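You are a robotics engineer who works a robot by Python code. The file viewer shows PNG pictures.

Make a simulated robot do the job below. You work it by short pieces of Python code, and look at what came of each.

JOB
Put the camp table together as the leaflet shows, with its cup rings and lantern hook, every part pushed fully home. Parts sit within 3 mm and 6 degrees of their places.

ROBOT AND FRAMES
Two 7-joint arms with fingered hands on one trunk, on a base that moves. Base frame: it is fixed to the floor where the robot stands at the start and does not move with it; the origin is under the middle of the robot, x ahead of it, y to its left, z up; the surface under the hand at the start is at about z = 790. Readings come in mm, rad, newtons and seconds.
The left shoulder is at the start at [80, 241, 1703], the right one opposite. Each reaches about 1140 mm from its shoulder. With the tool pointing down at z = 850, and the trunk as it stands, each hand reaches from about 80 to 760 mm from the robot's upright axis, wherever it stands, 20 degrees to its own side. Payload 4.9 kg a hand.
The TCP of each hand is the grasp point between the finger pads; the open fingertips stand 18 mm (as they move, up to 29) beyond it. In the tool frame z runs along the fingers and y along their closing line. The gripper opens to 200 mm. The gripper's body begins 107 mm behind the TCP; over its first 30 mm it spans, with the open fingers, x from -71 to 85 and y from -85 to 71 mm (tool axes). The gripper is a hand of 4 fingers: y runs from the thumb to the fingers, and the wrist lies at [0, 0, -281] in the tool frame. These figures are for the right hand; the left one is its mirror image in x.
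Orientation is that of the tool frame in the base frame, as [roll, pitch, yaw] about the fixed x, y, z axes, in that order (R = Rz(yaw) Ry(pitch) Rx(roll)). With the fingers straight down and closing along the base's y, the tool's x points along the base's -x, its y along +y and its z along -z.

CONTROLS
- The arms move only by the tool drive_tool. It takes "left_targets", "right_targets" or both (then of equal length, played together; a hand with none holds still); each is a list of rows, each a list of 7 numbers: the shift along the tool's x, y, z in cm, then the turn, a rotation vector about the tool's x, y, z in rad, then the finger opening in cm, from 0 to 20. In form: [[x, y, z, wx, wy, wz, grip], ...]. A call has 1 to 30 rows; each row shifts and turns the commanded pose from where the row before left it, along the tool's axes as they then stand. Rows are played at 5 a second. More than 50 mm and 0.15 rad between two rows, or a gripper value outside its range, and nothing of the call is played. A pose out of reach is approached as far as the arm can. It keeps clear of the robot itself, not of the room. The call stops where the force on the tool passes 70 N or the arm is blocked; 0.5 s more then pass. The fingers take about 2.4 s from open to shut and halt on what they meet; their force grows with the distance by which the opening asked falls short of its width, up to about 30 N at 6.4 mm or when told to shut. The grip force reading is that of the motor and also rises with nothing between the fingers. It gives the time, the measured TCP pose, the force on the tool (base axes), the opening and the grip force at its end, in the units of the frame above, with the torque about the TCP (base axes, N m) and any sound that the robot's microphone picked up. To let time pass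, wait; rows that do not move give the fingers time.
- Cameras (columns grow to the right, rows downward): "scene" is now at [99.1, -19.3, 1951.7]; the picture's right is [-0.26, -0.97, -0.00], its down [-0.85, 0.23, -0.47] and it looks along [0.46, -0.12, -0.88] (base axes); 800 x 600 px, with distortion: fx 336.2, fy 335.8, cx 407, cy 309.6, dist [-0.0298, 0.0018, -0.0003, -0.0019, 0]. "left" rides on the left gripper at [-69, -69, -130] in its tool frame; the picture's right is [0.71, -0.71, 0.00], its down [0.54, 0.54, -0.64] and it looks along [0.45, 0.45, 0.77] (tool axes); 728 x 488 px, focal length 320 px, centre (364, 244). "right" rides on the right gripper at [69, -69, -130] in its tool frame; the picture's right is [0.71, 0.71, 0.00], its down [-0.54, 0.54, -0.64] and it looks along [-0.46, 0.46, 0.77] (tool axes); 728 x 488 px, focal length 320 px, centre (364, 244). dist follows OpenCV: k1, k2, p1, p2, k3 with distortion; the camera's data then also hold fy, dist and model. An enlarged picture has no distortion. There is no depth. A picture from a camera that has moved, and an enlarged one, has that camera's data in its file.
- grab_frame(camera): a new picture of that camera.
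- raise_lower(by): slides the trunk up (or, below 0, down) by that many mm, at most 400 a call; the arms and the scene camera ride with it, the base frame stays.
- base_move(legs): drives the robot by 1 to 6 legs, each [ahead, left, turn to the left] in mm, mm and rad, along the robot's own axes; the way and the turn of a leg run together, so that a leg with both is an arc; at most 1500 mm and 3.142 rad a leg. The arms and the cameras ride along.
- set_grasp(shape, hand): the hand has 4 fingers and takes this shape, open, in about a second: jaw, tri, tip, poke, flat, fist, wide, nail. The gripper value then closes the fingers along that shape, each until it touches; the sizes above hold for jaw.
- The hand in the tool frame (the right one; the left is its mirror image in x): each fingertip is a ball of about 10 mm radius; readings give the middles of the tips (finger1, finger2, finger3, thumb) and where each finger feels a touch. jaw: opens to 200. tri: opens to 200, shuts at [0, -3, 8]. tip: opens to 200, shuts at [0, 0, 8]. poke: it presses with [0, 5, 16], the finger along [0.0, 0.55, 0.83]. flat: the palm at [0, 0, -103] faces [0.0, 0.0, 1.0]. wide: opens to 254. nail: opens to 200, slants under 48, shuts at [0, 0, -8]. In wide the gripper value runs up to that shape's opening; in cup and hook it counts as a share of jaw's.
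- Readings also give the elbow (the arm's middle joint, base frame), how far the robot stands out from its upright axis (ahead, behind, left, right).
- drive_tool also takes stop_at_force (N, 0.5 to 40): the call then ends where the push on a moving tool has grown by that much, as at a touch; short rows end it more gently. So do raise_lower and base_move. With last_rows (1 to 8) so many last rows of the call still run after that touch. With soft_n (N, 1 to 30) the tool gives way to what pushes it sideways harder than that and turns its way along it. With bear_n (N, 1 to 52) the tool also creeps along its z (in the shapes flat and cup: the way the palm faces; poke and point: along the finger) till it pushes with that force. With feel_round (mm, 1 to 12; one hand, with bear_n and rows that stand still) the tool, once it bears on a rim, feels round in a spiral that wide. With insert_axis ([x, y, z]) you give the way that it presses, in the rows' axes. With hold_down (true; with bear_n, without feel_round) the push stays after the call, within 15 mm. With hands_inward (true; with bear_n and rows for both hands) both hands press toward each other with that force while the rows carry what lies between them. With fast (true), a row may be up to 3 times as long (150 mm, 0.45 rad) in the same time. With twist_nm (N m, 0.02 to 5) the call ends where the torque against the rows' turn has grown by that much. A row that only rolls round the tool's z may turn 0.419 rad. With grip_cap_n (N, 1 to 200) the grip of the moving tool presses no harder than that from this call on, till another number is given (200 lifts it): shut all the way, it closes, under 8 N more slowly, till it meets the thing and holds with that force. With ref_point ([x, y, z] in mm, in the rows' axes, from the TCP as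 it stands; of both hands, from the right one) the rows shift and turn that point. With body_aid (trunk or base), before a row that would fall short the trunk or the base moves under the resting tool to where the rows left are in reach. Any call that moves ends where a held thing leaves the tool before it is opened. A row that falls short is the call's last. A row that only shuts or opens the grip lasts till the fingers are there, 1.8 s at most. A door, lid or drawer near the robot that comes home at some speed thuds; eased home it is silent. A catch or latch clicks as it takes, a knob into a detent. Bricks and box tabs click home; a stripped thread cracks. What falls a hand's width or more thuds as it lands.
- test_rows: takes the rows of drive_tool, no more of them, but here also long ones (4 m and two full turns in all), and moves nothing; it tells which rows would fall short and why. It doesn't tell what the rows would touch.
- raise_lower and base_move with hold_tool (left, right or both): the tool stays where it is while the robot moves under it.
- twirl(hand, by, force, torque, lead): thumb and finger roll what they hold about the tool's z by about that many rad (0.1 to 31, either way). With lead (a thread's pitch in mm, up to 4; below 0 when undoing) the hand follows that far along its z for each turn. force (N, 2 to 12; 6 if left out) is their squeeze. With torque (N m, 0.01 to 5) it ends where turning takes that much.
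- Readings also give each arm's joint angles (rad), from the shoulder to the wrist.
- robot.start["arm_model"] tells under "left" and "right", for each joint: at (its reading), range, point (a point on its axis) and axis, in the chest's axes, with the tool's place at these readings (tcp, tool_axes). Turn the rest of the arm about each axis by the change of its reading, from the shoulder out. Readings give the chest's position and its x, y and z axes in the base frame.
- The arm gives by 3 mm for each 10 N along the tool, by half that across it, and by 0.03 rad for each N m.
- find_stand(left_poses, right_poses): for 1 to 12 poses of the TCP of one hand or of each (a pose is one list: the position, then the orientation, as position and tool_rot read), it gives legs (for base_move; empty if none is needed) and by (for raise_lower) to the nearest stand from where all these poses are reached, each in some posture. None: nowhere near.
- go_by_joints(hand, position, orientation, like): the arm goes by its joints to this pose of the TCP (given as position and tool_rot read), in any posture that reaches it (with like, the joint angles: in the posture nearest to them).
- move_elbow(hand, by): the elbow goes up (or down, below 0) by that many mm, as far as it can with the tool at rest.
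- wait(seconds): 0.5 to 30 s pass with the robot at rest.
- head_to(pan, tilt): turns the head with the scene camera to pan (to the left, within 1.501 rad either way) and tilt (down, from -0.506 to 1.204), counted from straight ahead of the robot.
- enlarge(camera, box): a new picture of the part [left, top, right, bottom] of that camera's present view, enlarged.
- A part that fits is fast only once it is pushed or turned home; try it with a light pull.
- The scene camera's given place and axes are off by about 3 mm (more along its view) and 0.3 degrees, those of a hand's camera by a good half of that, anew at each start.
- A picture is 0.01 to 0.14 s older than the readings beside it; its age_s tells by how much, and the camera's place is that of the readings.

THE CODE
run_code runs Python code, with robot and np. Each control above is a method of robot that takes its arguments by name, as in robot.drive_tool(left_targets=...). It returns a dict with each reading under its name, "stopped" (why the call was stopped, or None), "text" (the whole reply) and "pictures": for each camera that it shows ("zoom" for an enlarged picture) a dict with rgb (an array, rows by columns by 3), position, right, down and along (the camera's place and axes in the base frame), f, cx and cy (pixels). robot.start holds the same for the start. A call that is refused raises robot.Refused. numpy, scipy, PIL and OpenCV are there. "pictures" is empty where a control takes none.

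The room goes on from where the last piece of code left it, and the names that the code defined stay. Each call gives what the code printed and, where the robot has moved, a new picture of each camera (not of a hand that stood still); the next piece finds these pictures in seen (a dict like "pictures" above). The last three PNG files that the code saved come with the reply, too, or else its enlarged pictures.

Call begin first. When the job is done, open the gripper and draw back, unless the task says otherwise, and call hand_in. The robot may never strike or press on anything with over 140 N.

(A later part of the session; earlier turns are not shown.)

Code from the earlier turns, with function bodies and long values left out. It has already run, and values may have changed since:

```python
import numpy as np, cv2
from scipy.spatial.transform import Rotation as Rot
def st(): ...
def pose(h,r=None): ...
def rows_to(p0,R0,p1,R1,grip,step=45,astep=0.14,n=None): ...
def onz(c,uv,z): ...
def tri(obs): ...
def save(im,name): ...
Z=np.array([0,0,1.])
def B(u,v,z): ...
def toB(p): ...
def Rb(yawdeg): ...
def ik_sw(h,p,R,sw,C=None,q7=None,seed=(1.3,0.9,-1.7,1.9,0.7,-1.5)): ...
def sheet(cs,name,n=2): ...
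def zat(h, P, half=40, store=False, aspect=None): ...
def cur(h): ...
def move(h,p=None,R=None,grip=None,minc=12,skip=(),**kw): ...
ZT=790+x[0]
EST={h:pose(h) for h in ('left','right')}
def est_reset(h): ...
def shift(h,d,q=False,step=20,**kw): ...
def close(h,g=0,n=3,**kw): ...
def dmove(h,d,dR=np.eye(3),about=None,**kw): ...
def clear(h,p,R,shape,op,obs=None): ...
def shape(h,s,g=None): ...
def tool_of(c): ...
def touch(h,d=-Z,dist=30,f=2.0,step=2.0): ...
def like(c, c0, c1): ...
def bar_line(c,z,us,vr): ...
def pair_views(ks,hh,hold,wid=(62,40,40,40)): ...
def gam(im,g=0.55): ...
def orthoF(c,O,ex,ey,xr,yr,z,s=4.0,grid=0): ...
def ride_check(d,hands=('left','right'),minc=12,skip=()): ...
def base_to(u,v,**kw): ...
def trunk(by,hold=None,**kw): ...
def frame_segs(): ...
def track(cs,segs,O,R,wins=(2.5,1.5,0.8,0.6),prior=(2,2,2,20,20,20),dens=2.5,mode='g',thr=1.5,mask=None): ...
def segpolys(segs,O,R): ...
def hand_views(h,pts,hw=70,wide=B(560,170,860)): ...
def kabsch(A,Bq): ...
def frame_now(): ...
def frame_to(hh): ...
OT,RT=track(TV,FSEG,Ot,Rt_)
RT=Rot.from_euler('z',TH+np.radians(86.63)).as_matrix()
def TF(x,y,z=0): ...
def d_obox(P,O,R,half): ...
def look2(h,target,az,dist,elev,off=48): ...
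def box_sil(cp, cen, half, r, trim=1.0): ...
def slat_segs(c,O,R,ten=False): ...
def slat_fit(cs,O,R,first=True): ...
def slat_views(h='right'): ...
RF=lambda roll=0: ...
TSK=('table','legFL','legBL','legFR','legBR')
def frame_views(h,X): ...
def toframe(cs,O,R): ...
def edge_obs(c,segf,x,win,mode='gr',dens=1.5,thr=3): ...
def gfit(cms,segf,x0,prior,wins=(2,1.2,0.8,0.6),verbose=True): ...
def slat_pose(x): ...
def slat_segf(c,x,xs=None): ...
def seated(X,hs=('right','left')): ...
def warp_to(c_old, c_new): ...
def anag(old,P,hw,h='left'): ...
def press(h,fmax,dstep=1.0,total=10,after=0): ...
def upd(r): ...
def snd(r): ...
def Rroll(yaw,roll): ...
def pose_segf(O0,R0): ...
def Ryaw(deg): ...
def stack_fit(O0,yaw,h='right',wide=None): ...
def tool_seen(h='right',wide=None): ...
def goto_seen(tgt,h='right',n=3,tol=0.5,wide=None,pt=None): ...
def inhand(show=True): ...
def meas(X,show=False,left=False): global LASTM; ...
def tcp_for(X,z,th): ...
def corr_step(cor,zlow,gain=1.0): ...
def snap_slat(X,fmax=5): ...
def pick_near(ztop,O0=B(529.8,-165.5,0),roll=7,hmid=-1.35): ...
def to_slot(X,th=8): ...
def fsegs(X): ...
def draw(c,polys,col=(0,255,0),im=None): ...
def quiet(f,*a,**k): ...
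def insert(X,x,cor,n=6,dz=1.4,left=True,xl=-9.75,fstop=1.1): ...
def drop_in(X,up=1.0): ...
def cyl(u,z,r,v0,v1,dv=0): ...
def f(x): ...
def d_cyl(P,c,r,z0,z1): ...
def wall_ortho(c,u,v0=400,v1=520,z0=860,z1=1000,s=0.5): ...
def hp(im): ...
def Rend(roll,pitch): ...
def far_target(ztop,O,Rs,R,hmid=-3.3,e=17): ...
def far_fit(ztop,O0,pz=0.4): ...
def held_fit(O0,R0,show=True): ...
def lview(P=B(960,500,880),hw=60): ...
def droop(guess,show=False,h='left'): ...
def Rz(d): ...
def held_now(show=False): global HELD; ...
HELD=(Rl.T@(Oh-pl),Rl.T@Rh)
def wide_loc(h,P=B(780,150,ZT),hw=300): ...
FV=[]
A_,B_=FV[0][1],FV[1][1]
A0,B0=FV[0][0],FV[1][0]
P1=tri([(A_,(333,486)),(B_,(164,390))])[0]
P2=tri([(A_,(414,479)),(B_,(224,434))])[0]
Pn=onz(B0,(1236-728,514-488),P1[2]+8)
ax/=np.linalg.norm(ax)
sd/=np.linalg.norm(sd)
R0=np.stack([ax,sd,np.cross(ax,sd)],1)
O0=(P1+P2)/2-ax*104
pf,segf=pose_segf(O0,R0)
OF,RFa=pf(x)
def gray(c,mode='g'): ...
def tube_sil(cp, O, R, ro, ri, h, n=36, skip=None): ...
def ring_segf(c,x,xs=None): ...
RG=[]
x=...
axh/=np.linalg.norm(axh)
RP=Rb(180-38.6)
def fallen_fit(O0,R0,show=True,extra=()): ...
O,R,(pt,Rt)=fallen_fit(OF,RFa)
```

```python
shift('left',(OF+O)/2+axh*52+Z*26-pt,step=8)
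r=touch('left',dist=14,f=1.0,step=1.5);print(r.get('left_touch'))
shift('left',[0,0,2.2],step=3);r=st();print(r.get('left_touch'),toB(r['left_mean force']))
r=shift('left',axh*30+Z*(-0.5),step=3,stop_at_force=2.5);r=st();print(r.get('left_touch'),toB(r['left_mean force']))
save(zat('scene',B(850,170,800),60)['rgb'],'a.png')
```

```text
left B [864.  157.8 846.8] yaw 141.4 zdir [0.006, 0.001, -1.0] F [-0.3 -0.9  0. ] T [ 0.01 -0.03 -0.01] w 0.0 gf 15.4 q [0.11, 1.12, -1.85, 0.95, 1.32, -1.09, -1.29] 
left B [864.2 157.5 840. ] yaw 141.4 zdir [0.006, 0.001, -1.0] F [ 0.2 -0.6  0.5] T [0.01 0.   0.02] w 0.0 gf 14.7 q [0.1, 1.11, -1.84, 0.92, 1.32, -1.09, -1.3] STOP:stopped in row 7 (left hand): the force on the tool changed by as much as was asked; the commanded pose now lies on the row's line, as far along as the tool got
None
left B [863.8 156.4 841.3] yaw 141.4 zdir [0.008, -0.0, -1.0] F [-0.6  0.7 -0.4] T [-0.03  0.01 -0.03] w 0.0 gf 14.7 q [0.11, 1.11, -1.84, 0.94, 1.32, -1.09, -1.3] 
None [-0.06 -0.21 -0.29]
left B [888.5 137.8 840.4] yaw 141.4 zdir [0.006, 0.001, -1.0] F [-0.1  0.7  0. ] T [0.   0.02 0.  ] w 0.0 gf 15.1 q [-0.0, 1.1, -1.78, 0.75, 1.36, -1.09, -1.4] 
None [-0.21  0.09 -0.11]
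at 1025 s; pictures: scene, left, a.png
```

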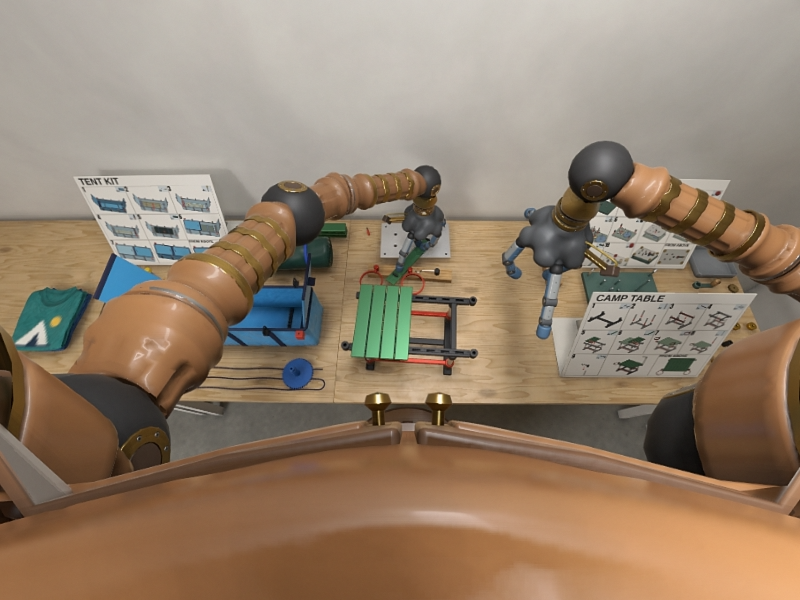

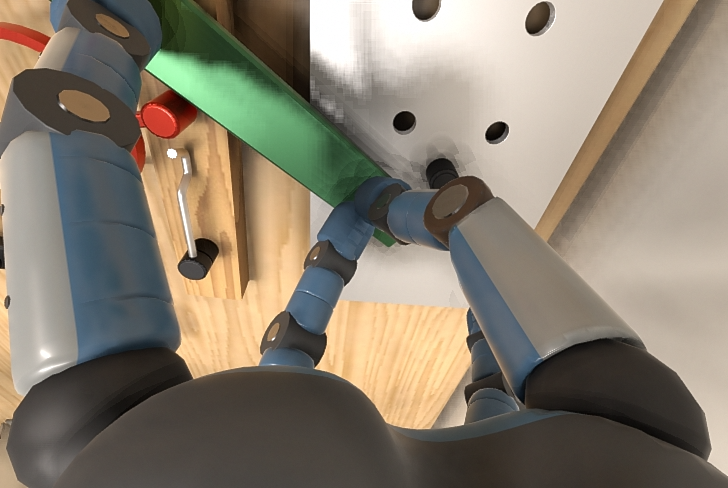

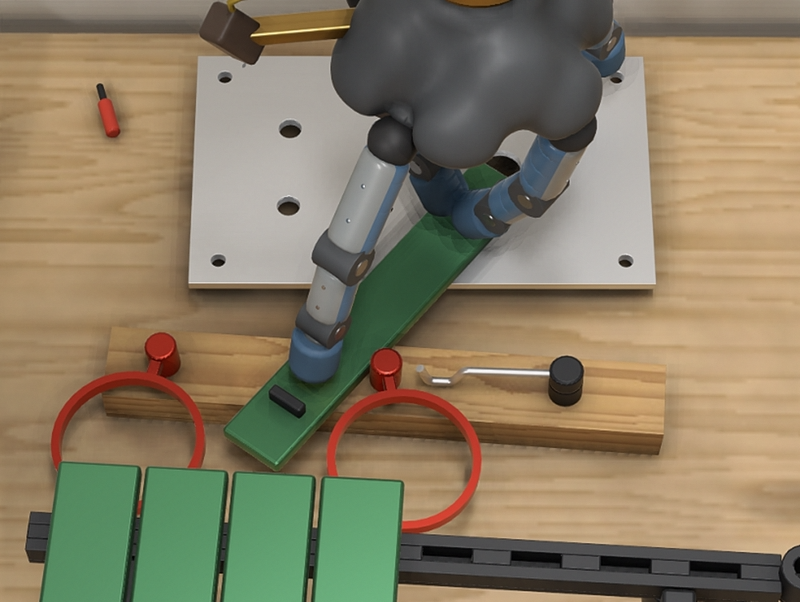

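```python
p0,R0_=EST['left'];print(robot.test_rows(left_targets=rows_to(p0,R0_,p0+axh*28,R0_,0.3,n=4))['text'][:200])
r=shift('left',axh*28,step=3,stop_at_force=2.5);r=st()
shift('left',-axh*6+Z*4,step=4,q=True);shift('left',-axh*45+Z*25,step=12)
close('left',4.4,3);st()
O,R,(pt,Rt)=fallen_fit(OF+axh*47-Z*0.3,RFa);print('tool',toB(pt),toB(pose('left')[0]))
save(zat('scene',B(850,170,800),60)['rgb'],'a.png')
```

```text
every row is in reach
left fingertips at the last pose, as now bent (base frame): [[841.0, -25.0, 835.0], [906.0, -121.0, 833.0], [979.0, -211.0, 836.0], [916.0, -113.0, 833.0]]
left B [909.3 121.5 841.2] yaw 141.4 zdir [0.005, -0.0, -1.0] F [-1.3 -0.   0.3] T [0.04 0.05 0.02] w 0.0 gf 6.9 q [-0.16, 1.09, -1.69, 0.47, 1.43, -1.08, -1.55] 
left B [870.  155.8 868.2] yaw 141.4 zdir [0.008, -0.0, -1.0] F [0.3 0.2 1. ] T [-0.    0.01  0.  ] w 0.0 gf 15.4 q [0.13, 1.14, -1.83, 0.99, 1.31, -1.13, -1.28] 
left B [870.  155.5 868.1] yaw 141.4 zdir [0.008, -0.0, -1.0] F [ 0.2 -0.8  0.7] T [-0.01 -0.05 -0.01] w 44.5 gf 0.1 q [0.13, 1.14, -1.83, 0.99, 1.31, -1.13, -1.28] 
   tips [[-145.7, -0.3, -13.7], [-0.5, 31.2, 8.3], [145.0, -0.3, -12.6], [-0.2, -31.2, 7.7]]
loc n 500 corr [-1.79 -0.09 -0.43  0.72 -0.76  0.47] med 0.11
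gfit [(121, 0.04), (141, 0.07), (110, 0.08)]
slat [859.15 160.95 820.43] [-1.12  0.23 -0.32  0.45  0.22 -0.27] axis [ 0.78 -0.63 -0.04] side [ 0.62  0.78 -0.06]
tool [868.72 153.13 870.01] [870.01 155.47 868.1 ]
at 1033 s; pictures: scene, left, s.png, a.png
```

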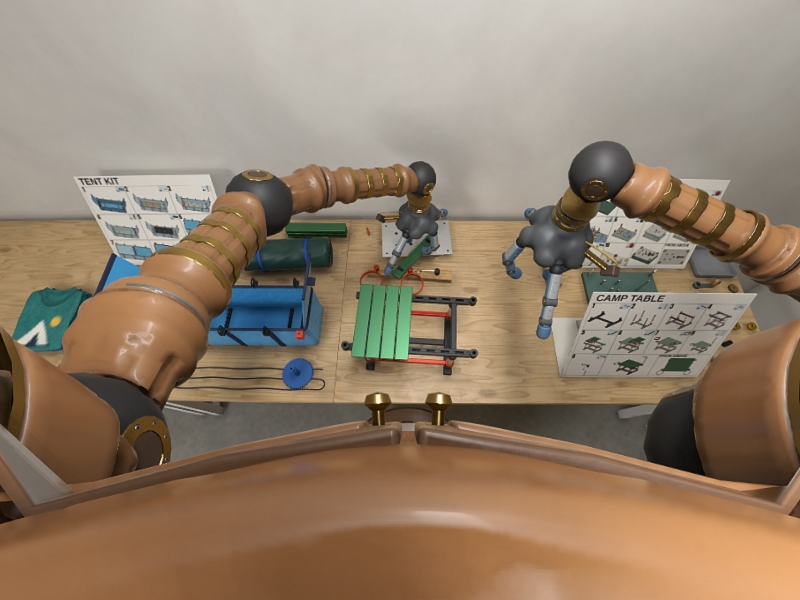

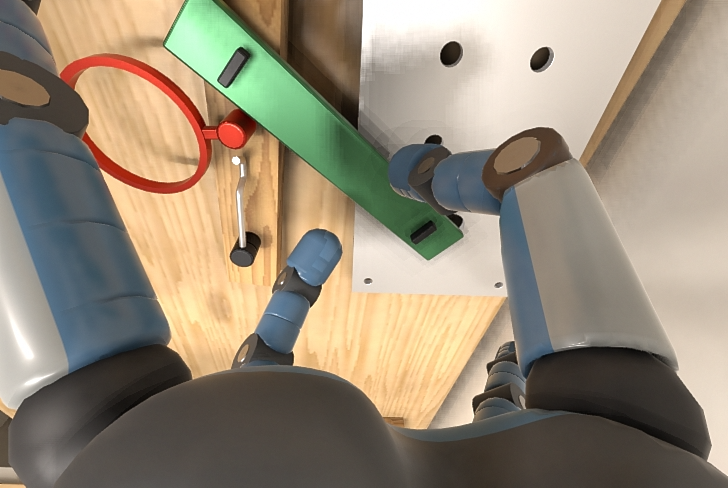

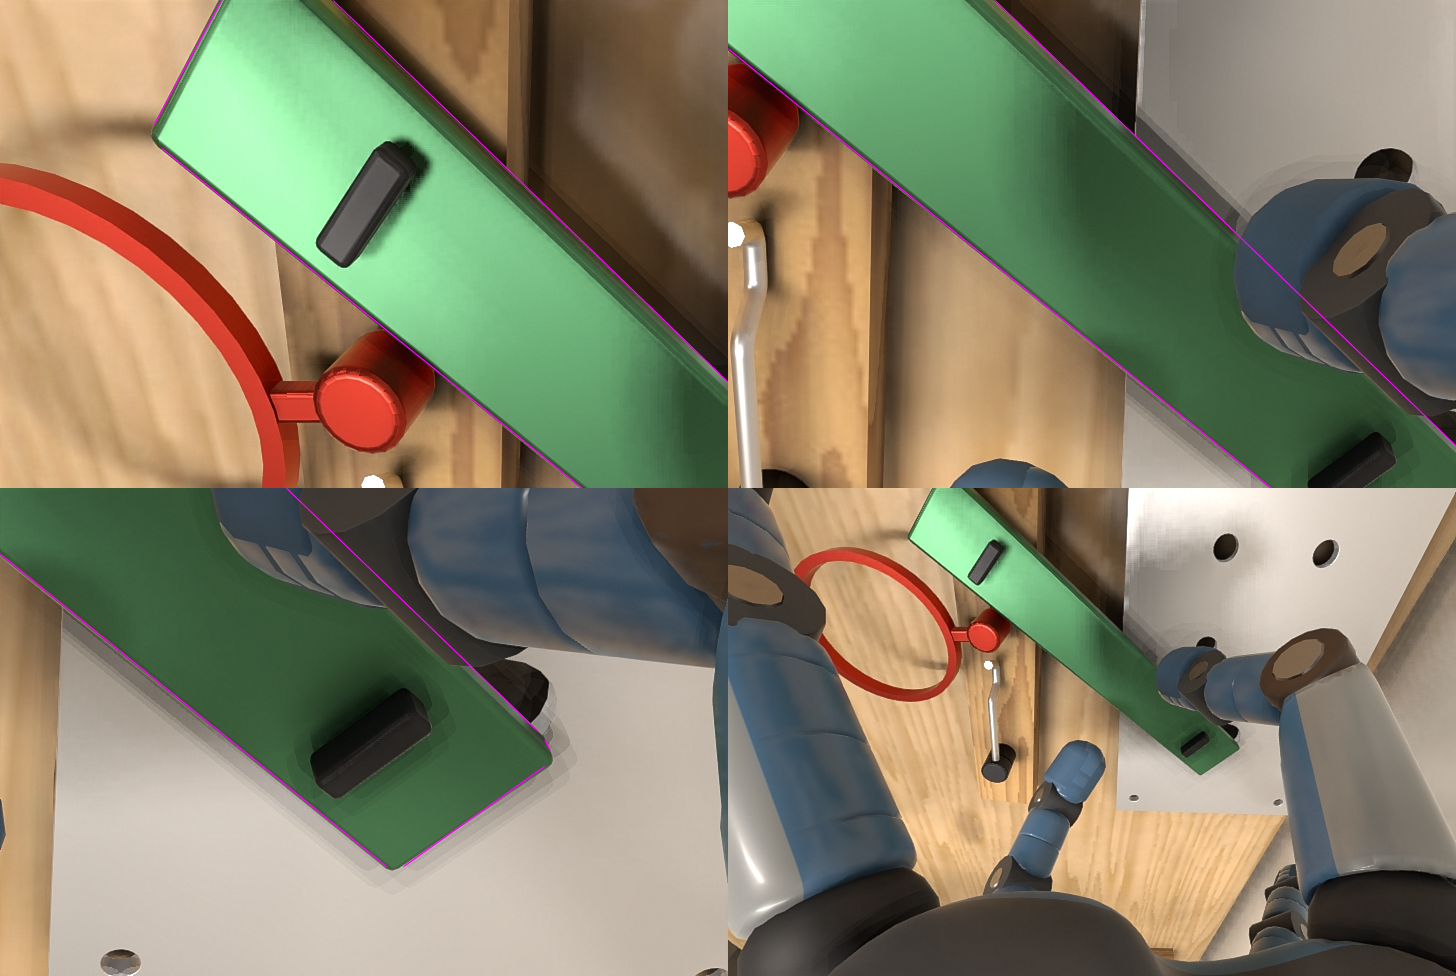

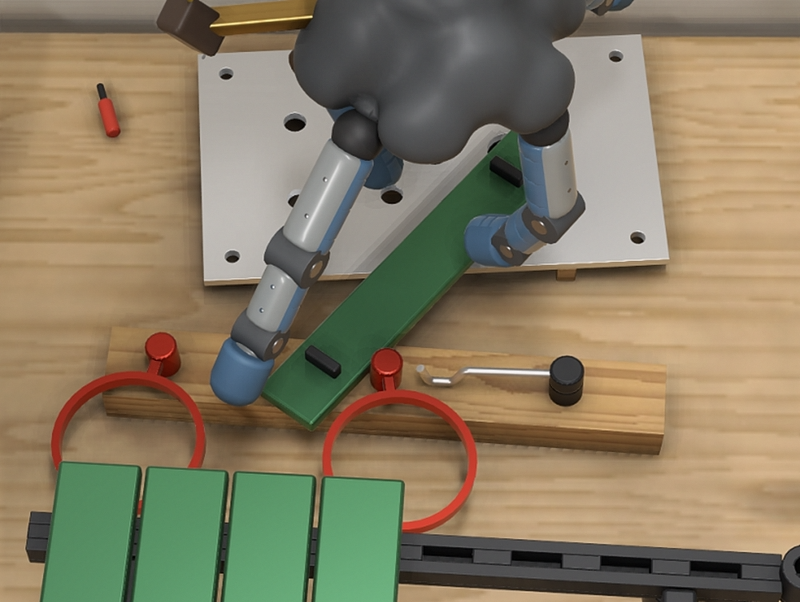

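```python
OF2,RF2=O,R
RG_=Rroll(180-38.8,-4.5);print(toB(RG_[:,1]))
mid=OF2.copy();mid[2]=818.4;tg=mid-RG_@[0,0,8]
est_reset('left');dmove('left',tg+Z*22-pt,RG_@Rt.T);st()
O,R,(pt,Rt)=fallen_fit(OF2,RF2,False);print('err',toB(tg-pt),toB(Rt[:,1]))
r=shift('left',tg+Z*7-pt,step=3,stop_at_force=1.5);st()
O,R,(pt,Rt)=fallen_fit(OF2,RF2,False);print('err',toB(tg-pt),toB(Rt[:,1]))
r=shift('left',tg-pt,step=2,stop_at_force=1.2);r=st();print(r.get('left_touch'),toB(r['left_mean force']))
O,R,(pt,Rt)=fallen_fit(OF2,RF2);print('err',toB(tg-pt),toB(Rt[:,1]))
save(zat('scene',B(850,170,800),60)['rgb'],'a.png')
```

```text
[-0.62 -0.78 -0.08]
left B [858.6 159.8 849.6] yaw 141.3 zdir [0.043, 0.058, -0.997] F [-0.1 -0.4 -1.1] T [ 0.05 -0.01 -0.03] w 44.5 gf 0.0 q [0.11, 1.13, -1.87, 1.0, 1.24, -1.12, -1.2] 
loc n 237 corr [-1.96 -0.06 -0.87 -0.85  0.46 -2.66] med 0.11
gfit [(119, 0.06), (168, 0.04), (110, 0.03)]
slat [857.42 159.88 819.12] [-0.62 -1.84 -1.45  7.18 -0.34  0.23] axis [ 0.78 -0.62 -0.04] side [0.62 0.78 0.07]
err [  0.22   1.4  -22.12] [-0.62 -0.78 -0.07]
left B [858.8 161.  833.2] yaw 141.3 zdir [0.043, 0.058, -0.997] F [ 0.  -0.4 -0.3] T [-0.01 -0.   -0.01] w 44.5 gf 0.1 q [0.09, 1.11, -1.88, 0.95, 1.26, -1.09, -1.22] 
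loc n 105 corr [-0.4   0.8  -0.66 -0.39 -2.76 -1.03] med 0.15
gfit [(107, 0.06), (161, 0.05), (117, 0.04)]
slat [859.24 161.04 820.41] [ 0.02  0.12 -0.01  0.92  0.06 -0.03] axis [ 0.78 -0.63 -0.04] side [ 0.63  0.78 -0.04]
err [-0.64 -0.46 -7.12] [-0.62 -0.78 -0.07]
left B [858.4 160.1 826.2] yaw 141.3 zdir [0.043, 0.058, -0.997] F [-0.3 -0.5 -0.5] T [ 0.02 -0.   -0.02] w 44.5 gf 0.0 q [0.08, 1.1, -1.88, 0.93, 1.26, -1.08, -1.23] 
None [ 0.12  0.3  -0.11]
loc n 69 corr [-0.25  0.22 -1.08 -0.35 -1.69 -0.49] med 0.13
gfit [(101, 0.07), (156, 0.05), (115, 0.04)]
slat [859.2  160.8  820.51] [ 0.13 -0.09  0.08  0.88  0.01 -0.06] axis [ 0.78 -0.63 -0.04] side [ 0.63  0.78 -0.04]
err [-0.05  0.59  0.11] [-0.62 -0.78 -0.07]
at 1038 s; pictures: scene, left, s.png, a.png
```

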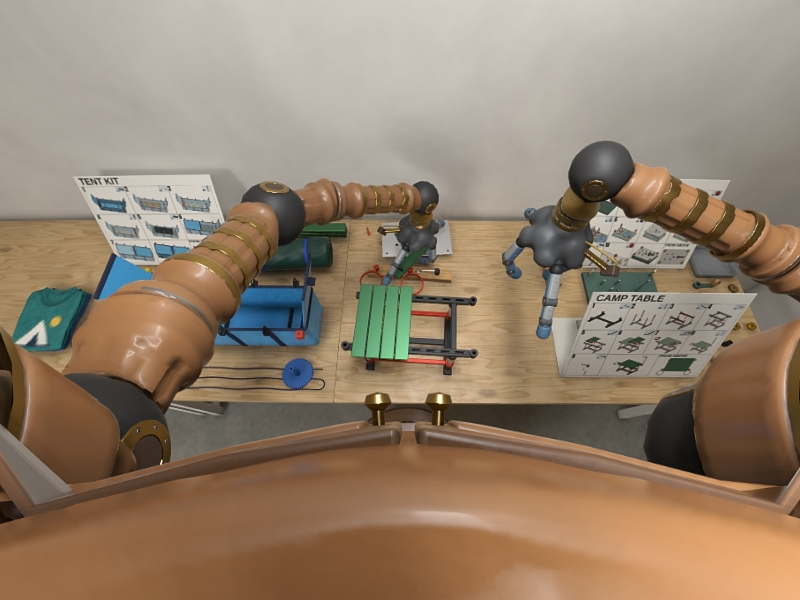

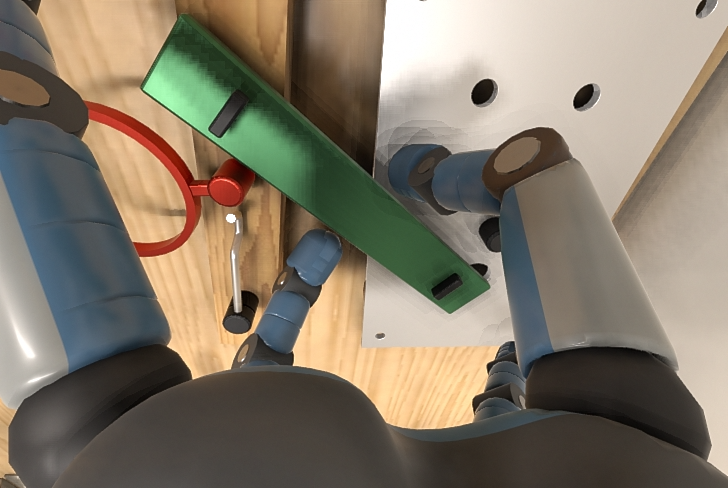

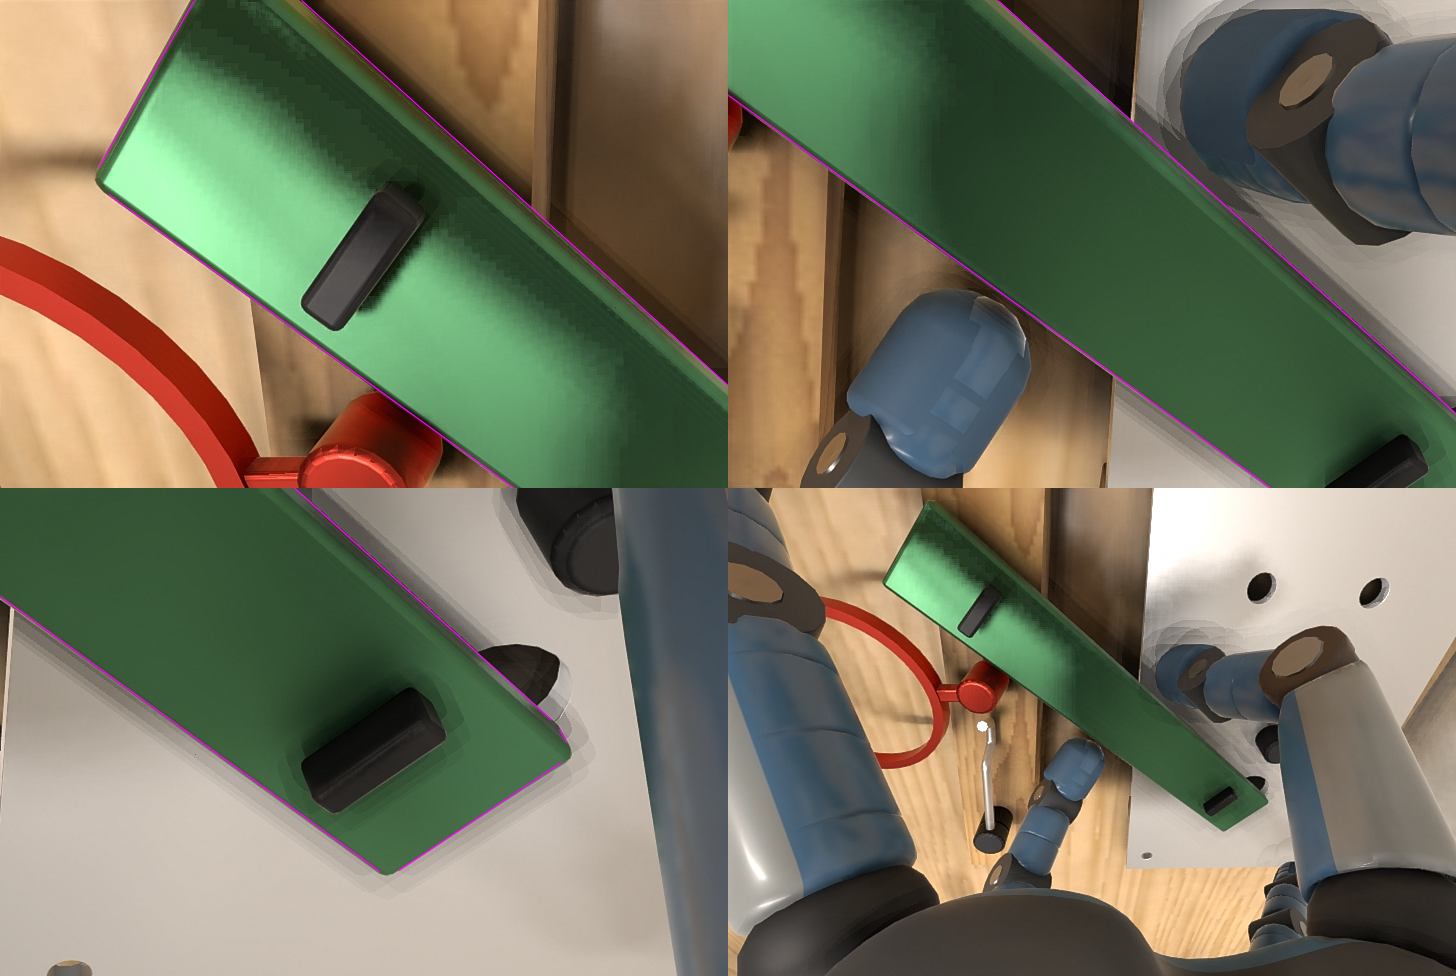

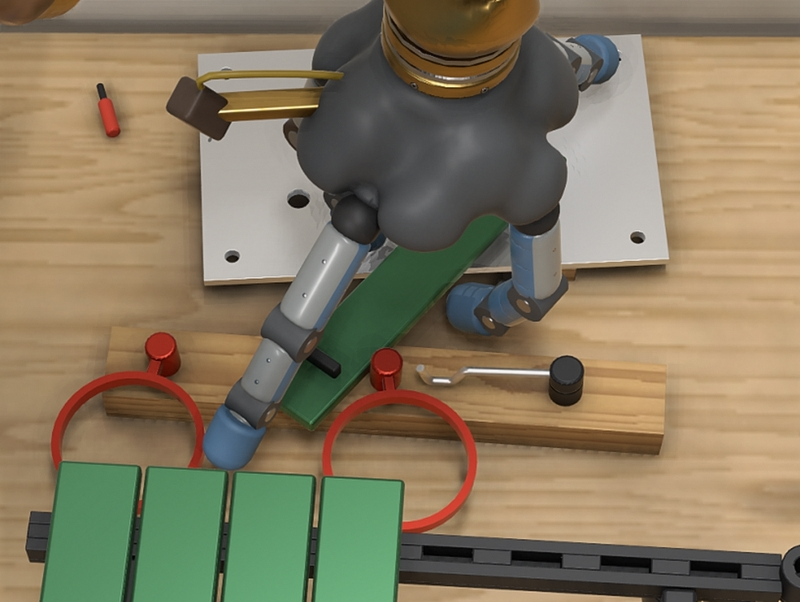

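```python
shift('left',[0,0,-0.7],step=2,q=True)
r=close('left',2.2,1,grip_cap_n=6);print(r.get('left_touch'))
if r['left_gripper_width']>36: r=close('left',2.2,1,grip_cap_n=6)
r=shift('left',[0,0,16],step=4);r=st();print(r.get('left_touch'),r['left_fingertips'])
def inhand_l(O0=None,R0=None,show=False):
    global HELD
    c=cur('left');p,R=tool_of(c)
    if O0 is None: O0,R0=p+R@HELD[0],R@HELD[1]
    cs=[zat('left',O0+R0@[x,0,0],hw) for x,hw in ((-85,110),(0,110),(80,70))]
    pf,segf=pose_segf(O0,R0)
    x=gfit([(c,'gr') for c in cs],segf,np.zeros(6),(4,4,2,2,3,3),wins=(3,2,1.2,0.8,0.6));O,Rr=pf(x)
    HELD=(R.T@(O-p),R.T@Rr)
    print('in tool',HELD[0],Rot.from_matrix(np.diag([1.,-1,-1])@HELD[1]).as_euler('xyz',degrees=True),'world',toB(O))
    if show: sheet([draw(c,[np.array(s) for s in segf(c,x)],(255,0,255)) for c in cs]+[c],'s.png')
    return O,Rr
HELD=(Rt.T@(O-pt),Rt.T@R);print(HELD[0])
inhand_l();upd(robot.wait(seconds=3));inhand_l(show=True)
```

```text
left B [858.4 160.1 826.2] yaw 141.3 zdir [0.043, 0.058, -0.997] F [-0.3  1.7 -0.3] T [ 0.06  0.03 -0.01] w 32.0 gf 6.2 q [0.08, 1.1, -1.88, 0.93, 1.26, -1.08, -1.23] 
   tips [[-136.6, 0.5, -7.5], [-0.1, 24.8, 8.1], [130.4, -0.1, -1.1], [-0.4, -25.5, 7.5]]
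[None, [0.2, 17.8, 9.0], None, [-0.3, -17.0, 8.8]]
left B [859.6 161.3 842.3] yaw 141.3 zdir [0.043, 0.058, -0.997] F [-0.6 -0.7 -0.1] T [-0.03 -0.02  0.03] w 32.0 gf 6.1 q [0.11, 1.12, -1.88, 0.99, 1.25, -1.11, -1.2] 
[None, [0.0, 17.7, 9.1], None, [-0.1, -17.0, 8.6]] [[-115.4, -0.1, 6.0], [-0.1, 24.8, 8.1], [128.8, 0.1, 0.0], [-0.4, -25.5, 7.5]]
[-0.26 -0.55  5.81]
gfit [(85, 0.04), (148, 0.04), (86, 0.03)]
in tool [-0.87  0.54  7.07] [-0.99  1.53 -0.48] world [859.19 162.06 834.35]
gfit [(85, 0.03), (147, 0.04), (90, 0.03)]
in tool [-0.78  0.48  6.88] [-0.61  1.56 -0.5 ] world [859.29 162.04 834.54]
at 1044 s; pictures: scene, left, s.png
```

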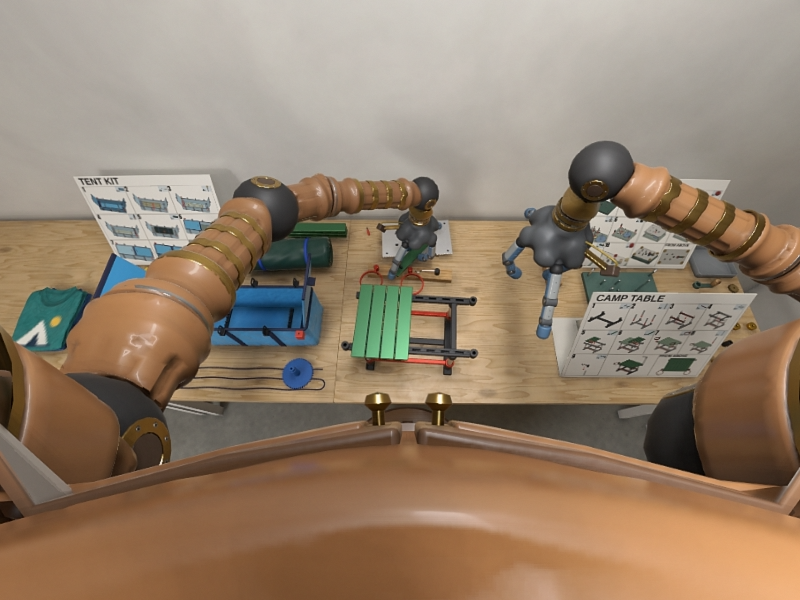

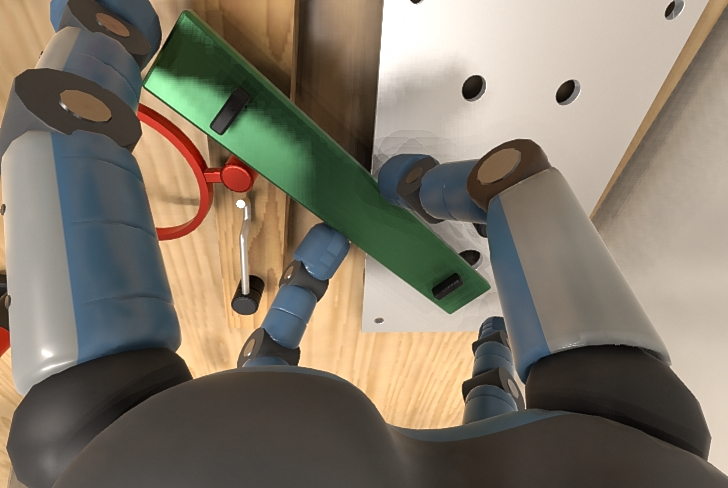

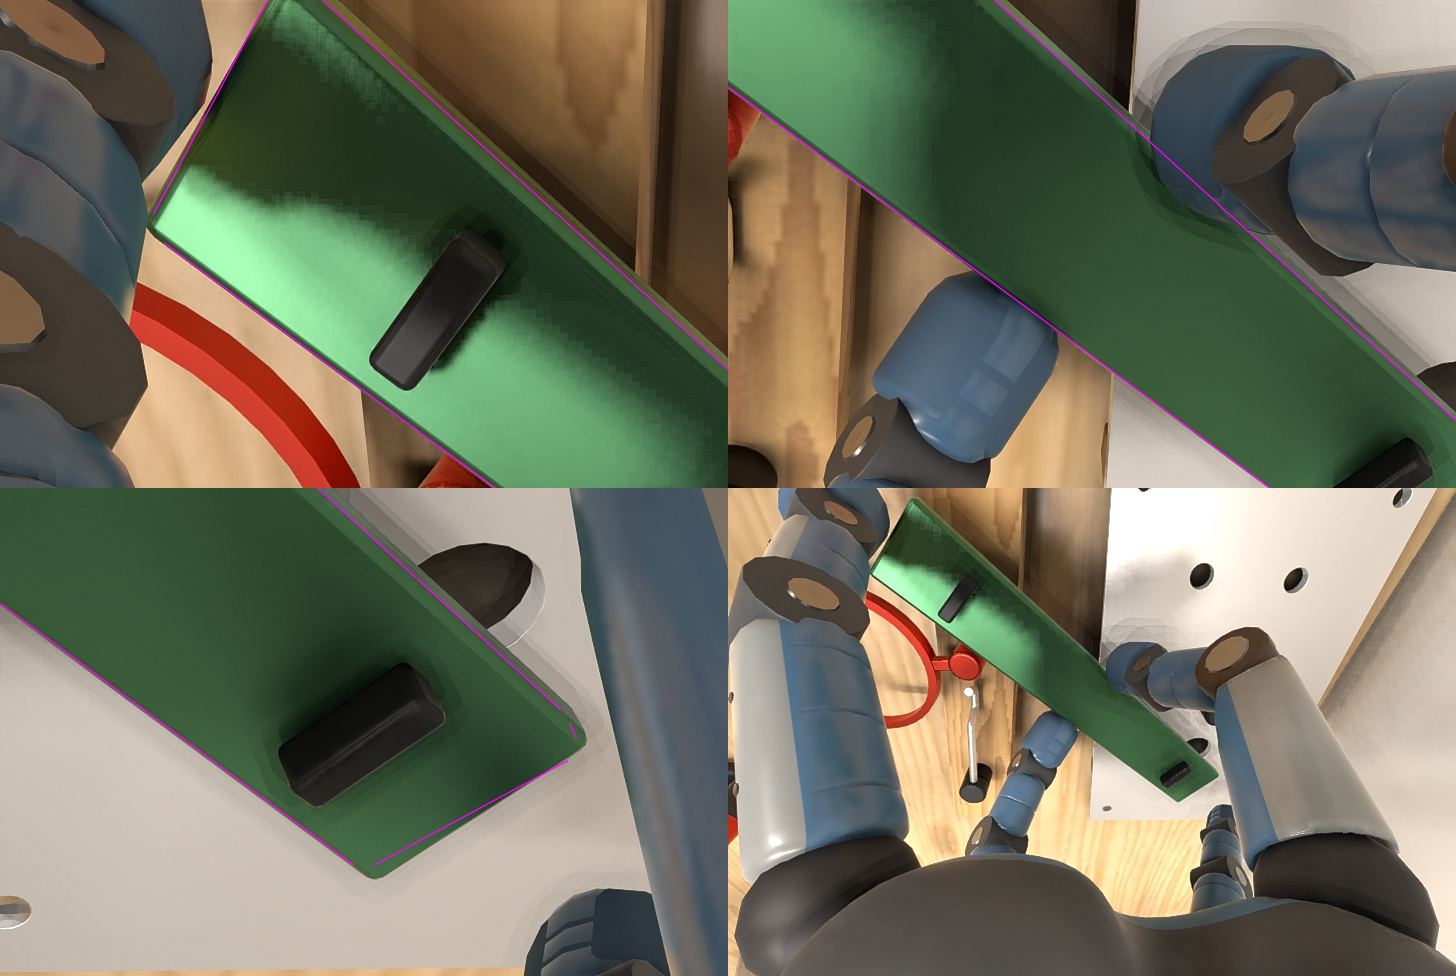

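```python
_gray=gray
def gray(c,mode='g'):
    if mode=='gc':
        if '_gc' not in c: c['_gc']=cv2.GaussianBlur(np.clip(_gray(c,'gr'),-25,14),(0,0),0.6)
        return c['_gc']
    return _gray(c,mode)
def inhand_l(O0=None,R0=None,show=False,mode='gc'):
    global HELD
    c=cur('left');p,R=tool_of(c)
    if O0 is None: O0,R0=p+R@HELD[0],R@HELD[1]
    cs=[zat('left',O0+R0@[x,0,0],hw) for x,hw in ((-85,110),(0,110),(80,70))]
    pf,segf=pose_segf(O0,R0)
    x=gfit([(c,mode) for c in cs],segf,np.zeros(6),(4,4,3,5,3,3),wins=(3,2,1.2,0.8,0.6));O,Rr=pf(x)
    HELD=(R.T@(O-p),R.T@Rr)
    print('in tool',HELD[0],Rot.from_matrix(np.diag([1.,-1,-1])@HELD[1]).as_euler('xyz',degrees=True),'world',toB(O))
    if show: sheet([draw(c,[np.array(s) for s in segf(c,x)],(255,0,255)) for c in cs]+[c],'s.png')
    return O,Rr
def must(r):
    if r['stopped']: raise RuntimeError('stopped: '+r['stopped'])
    return r
HELD=(Rt.T@(O-pt),Rt.T@R)
inhand_l()
must(shift('left',[0,0,70],step=10,q=True));inhand_l()
must(move('left',B(800,130,1000),None,step=12,q=True));inhand_l()
RS_=Rroll(180-3.4,-6)
must(move('left',TF(-60,0,50),RS_,step=12,astep=0.06,skip=TSK));st();inhand_l(show=True)
```

```text
gfit [(83, 0.04), (129, 0.04), (99, 0.04)]
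in tool [-0.46 -1.33  5.78] [-7.68  1.74 -0.61] world [860.62 163.18 835.77]
gfit [(83, 0.03), (116, 0.04), (82, 0.05)]
in tool [-0.57 -1.03  6.02] [-6.61  1.65 -0.55] world [858.82 162.2  905.06]
gfit [(87, 0.04), (121, 0.04), (98, 0.07)]
in tool [-1.73  0.    7.67] [-6.56  0.24  0.34] world [798.77 129.07 995.15]
left B [ 557.7  112.7 1000.1] yaw 176.1 zdir [0.004, 0.1, -0.995] F [-0.9  0.3 -1. ] T [-0.02  0.   -0.01] w 32.1 gf 5.7 q [0.25, 1.18, -1.9, 1.99, 1.1, -1.55, 0.19] 
gfit [(83, 0.04), (130, 0.04), (93, 0.05)]
in tool [-0.55 -0.28  6.65] [-4.76  1.15  0.51] world [557.76 112.69 992.83]
at 1054 s; pictures: scene, left, s.png
```

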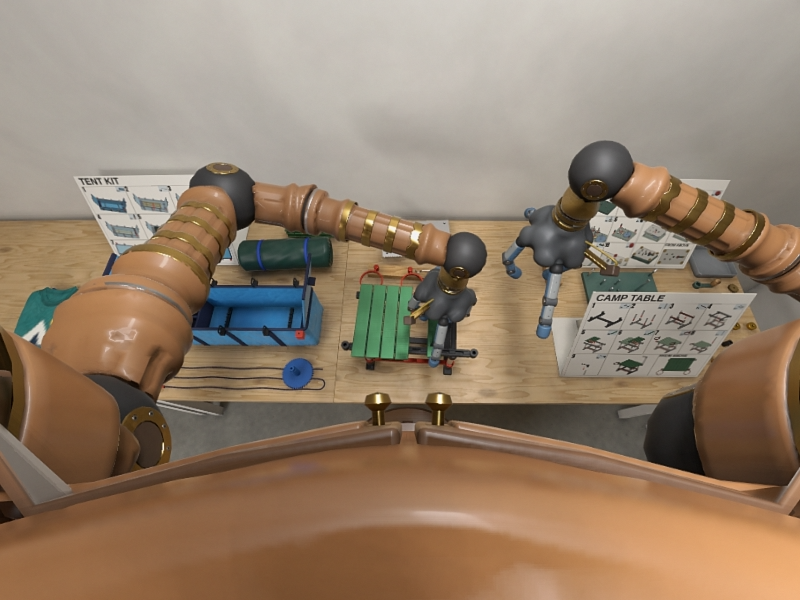

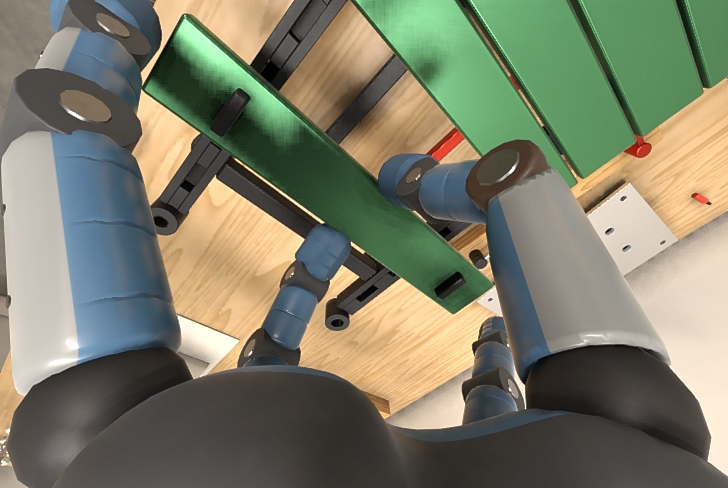

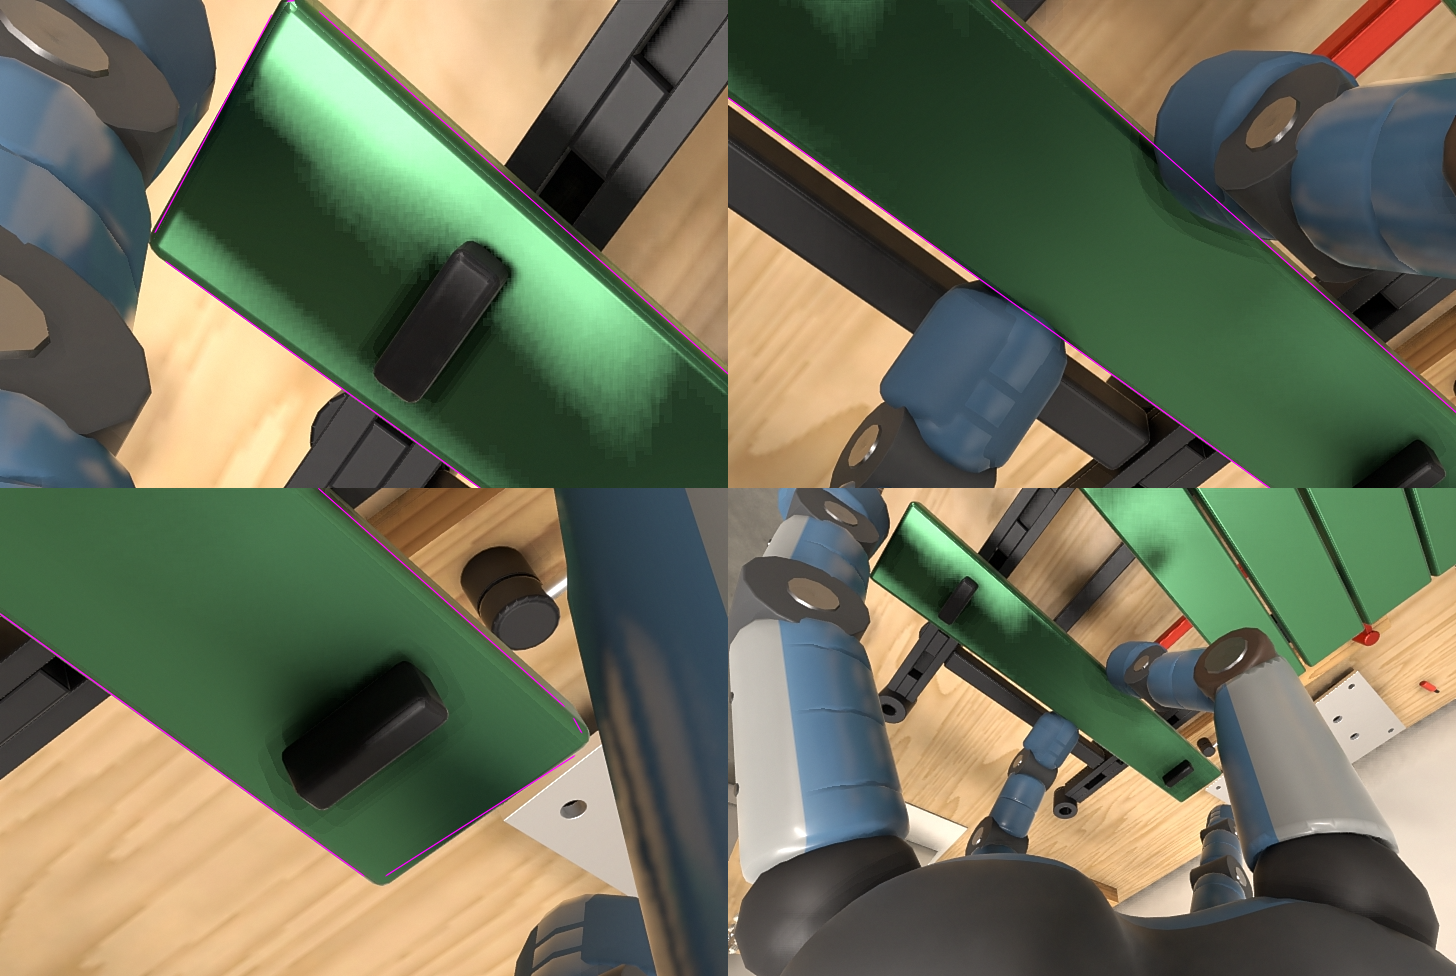

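```python
must(move('left',TF(-60,-28,24),RS_,step=10,skip=TSK,q=True))
r=touch('left',dist=14,f=0.9,step=1.5);print(RT.T@(pose('left')[0]-OT))
r=st();print(toB(r['left_mean force']))
close('left',4.0,2);est_reset('left');shift('left',[0,0,50],step=10)
RLd=Rb(176.6+45);RRd=Rb(-3.4-45);AXS=-RT[:,1]
def about(deg): return Rot.from_rotvec(AXS*np.radians(deg)).as_matrix()
RLh=about(-90)@RLd;RRh=about(90)@RRd
print(toB(RLh[:,2]),toB(RRh[:,2]))
HC=B(590,185,1190)
for h,Rr,s in (('left',RLh,-44),('right',RRh,44)):
    p=HC+AXS*s-Rr[:,2]*8
    for sw in (0.6,1.0):
        q,e,el=ik_sw(h,p,Rr,sw,seed=(0.9,1.1,-1.7,2.0,1.0,-0.6));print(h,q.round(2),round(e,1),toB(el).round(0),{k:v for k,v in clear(h,p,Rr,'jaw',65).items() if v<60})
```

```text
left B [586.8 110.2 963.2] yaw 176.7 zdir [0.007, 0.103, -0.995] F [-0.  -0.2  0.3] T [ 0.02 -0.    0.  ] w 31.4 gf 6.1 q [0.24, 1.16, -1.93, 1.87, 1.08, -1.48, 0.12] STOP:stopped in row 9 (left hand): the force on the tool changed by as much as was asked; the commanded pose now lies on the row's line, as far along as the tool got
[-61.25 -28.15  16.04]
[-0.3  -0.2   0.18]
left B [586.9 110.2 963.1] yaw 176.7 zdir [0.007, 0.103, -0.995] F [ 1.  -0.5  0. ] T [-0.01  0.02 -0.01] w 39.3 gf 0.0 q [0.24, 1.16, -1.93, 1.87, 1.08, -1.48, 0.12] 
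   tips [[-145.2, -0.4, -11.9], [0.6, 30.2, 8.1], [141.1, 0.5, -10.0], [0.0, -30.3, 8.5]]
left B [ 588.5  110.1 1011.2] yaw 176.7 zdir [0.007, 0.101, -0.995] F [-0.3  0.6 -0.6] T [ 0.01 -0.01  0.02] w 39.3 gf 0.0 q [0.25, 1.2, -1.86, 1.95, 1.13, -1.55, 0.14] 
[-0.06 -1.   -0.  ] [ 0.06  1.   -0.  ]
left [ 1.85  0.56 -2.14  2.13  1.96 -1.17 -0.56] 0.0 [ 187.  643. 1141.] {'flap': 44.2}
left [ 1.62  0.79 -2.13  2.13  2.18 -0.92 -0.72] 0.0 [ 233.  727. 1202.] {'flap': 44.2}
right [ 1.69  0.48 -1.94  2.02  1.91 -1.11 -0.52] 0.0 [ 235. -255. 1128.] {'other': -55.9}
right [ 1.47  0.78 -2.    2.02  2.22 -0.8  -0.72] 0.0 [ 287. -357. 1202.] {'other': -55.9}
at 1061 s; pictures: scene, left
```

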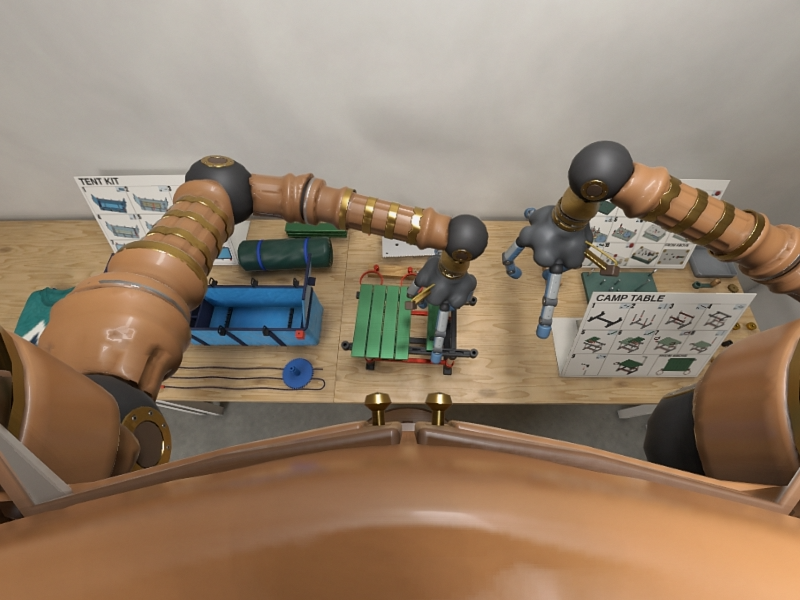

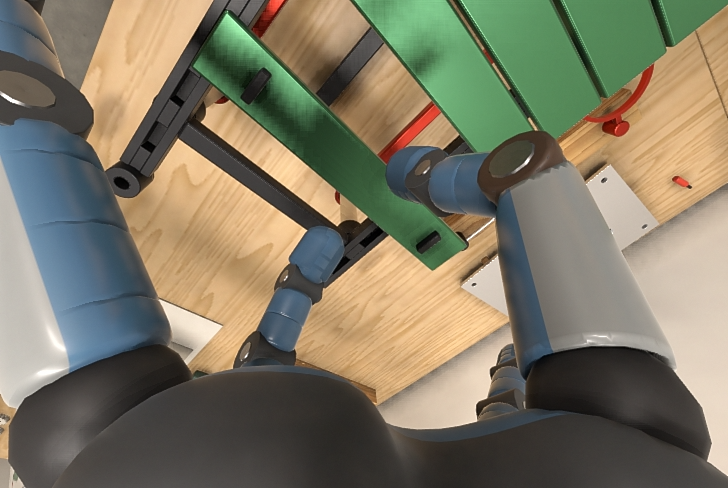

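```python
shift('left',[0,0,30],step=15,q=True)
move('right',B(590,-130,1180),None,skip=TSK,q=True)
shape('left','jaw',7.4);est_reset('left')
move('left',TF(-61,16,45),RLd,skip=TSK,step=20);st()
def frame_track(h,X=-60,hw=(330,150,150),segs=None,show=False):
    fv=[zat(h,TF(X,0,0),hw[0]),zat(h,TF(-125,-74.5,0),hw[1]),zat(h,TF(-20,-74.5,0),hw[1]),zat(h,TF(-110,74.5,0),hw[2])]
    segs=fsegs(X) if segs is None else segs
    O,R=track(fv,segs,OT,RT,prior=(3,3,3,6,6,12),wins=(3,2,1.2,0.8,0.6))
    return fv,O,R,segs
def rail_slat_fit(h,x0,show=True):
    fv,O,R,segs=frame_track(h,x0[0])
    Os,Rs=slat_pose(np.array(x0,float))
    cs=toframe([zat(h,Os+Rs@[s,0,0],hw) for s,hw in ((-70,130),(0,110),(80,70))],O,R)
    x=gfit([(c,'gc') for c in cs],slat_segf,np.array(x0,float),(4,4,0.3,0.2,0.3,4),wins=(4,3,2,1.2,0.8,0.6));print('slat',x)
    if show: sheet([draw(c,[np.array(s) for s in slat_segf(c,x)],(255,0,255)) for c in cs]+[draw(fv[0],segpolys(segs,O,R))],'s.png')
    return x,tool_of(cs[0])
xs,(pt,Rt)=rail_slat_fit('left',[-61,-28,7.3,0,0,0]);print(RT.T@(pt-OT),RT.T@(pose('left')[0]-OT))
```

```text
left B [ 588.2  110.5 1043.6] yaw 176.7 zdir [0.007, 0.101, -0.995] F [ 0.9  0.1 -0.9] T [ 0.01 -0.01  0.01] w 73.3 gf 0.1 q [0.25, 1.24, -1.83, 1.98, 1.18, -1.58, 0.16] 
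   tips [[-47.1, -0.7, 8.4], [0.4, 46.8, 8.0], [46.7, 0.6, 7.5], [0.6, -47.6, 7.6]]
left B [540.9 112.3 991.3] yaw -138.2 zdir [-0.003, 0.001, -1.0] F [-0.3  0.  -0.5] T [-0.   -0.02  0.  ] w 73.4 gf 0.0 q [0.38, 1.02, -1.87, 2.05, 0.96, -1.59, 0.9] 
track shift [-0.91  1.31  1.92] rot mrad [1.66 1.35 3.07] n 557 med 0.18
gfit [(140, 0.12), (172, 0.11), (120, 0.11)]
slat [-61.37 -27.53   8.64  -0.05   0.03  -0.63]
[-63.27  16.1   43.34] [-61.89  17.58  44.24]
at 1069 s; pictures: scene, right, left, s.png
```

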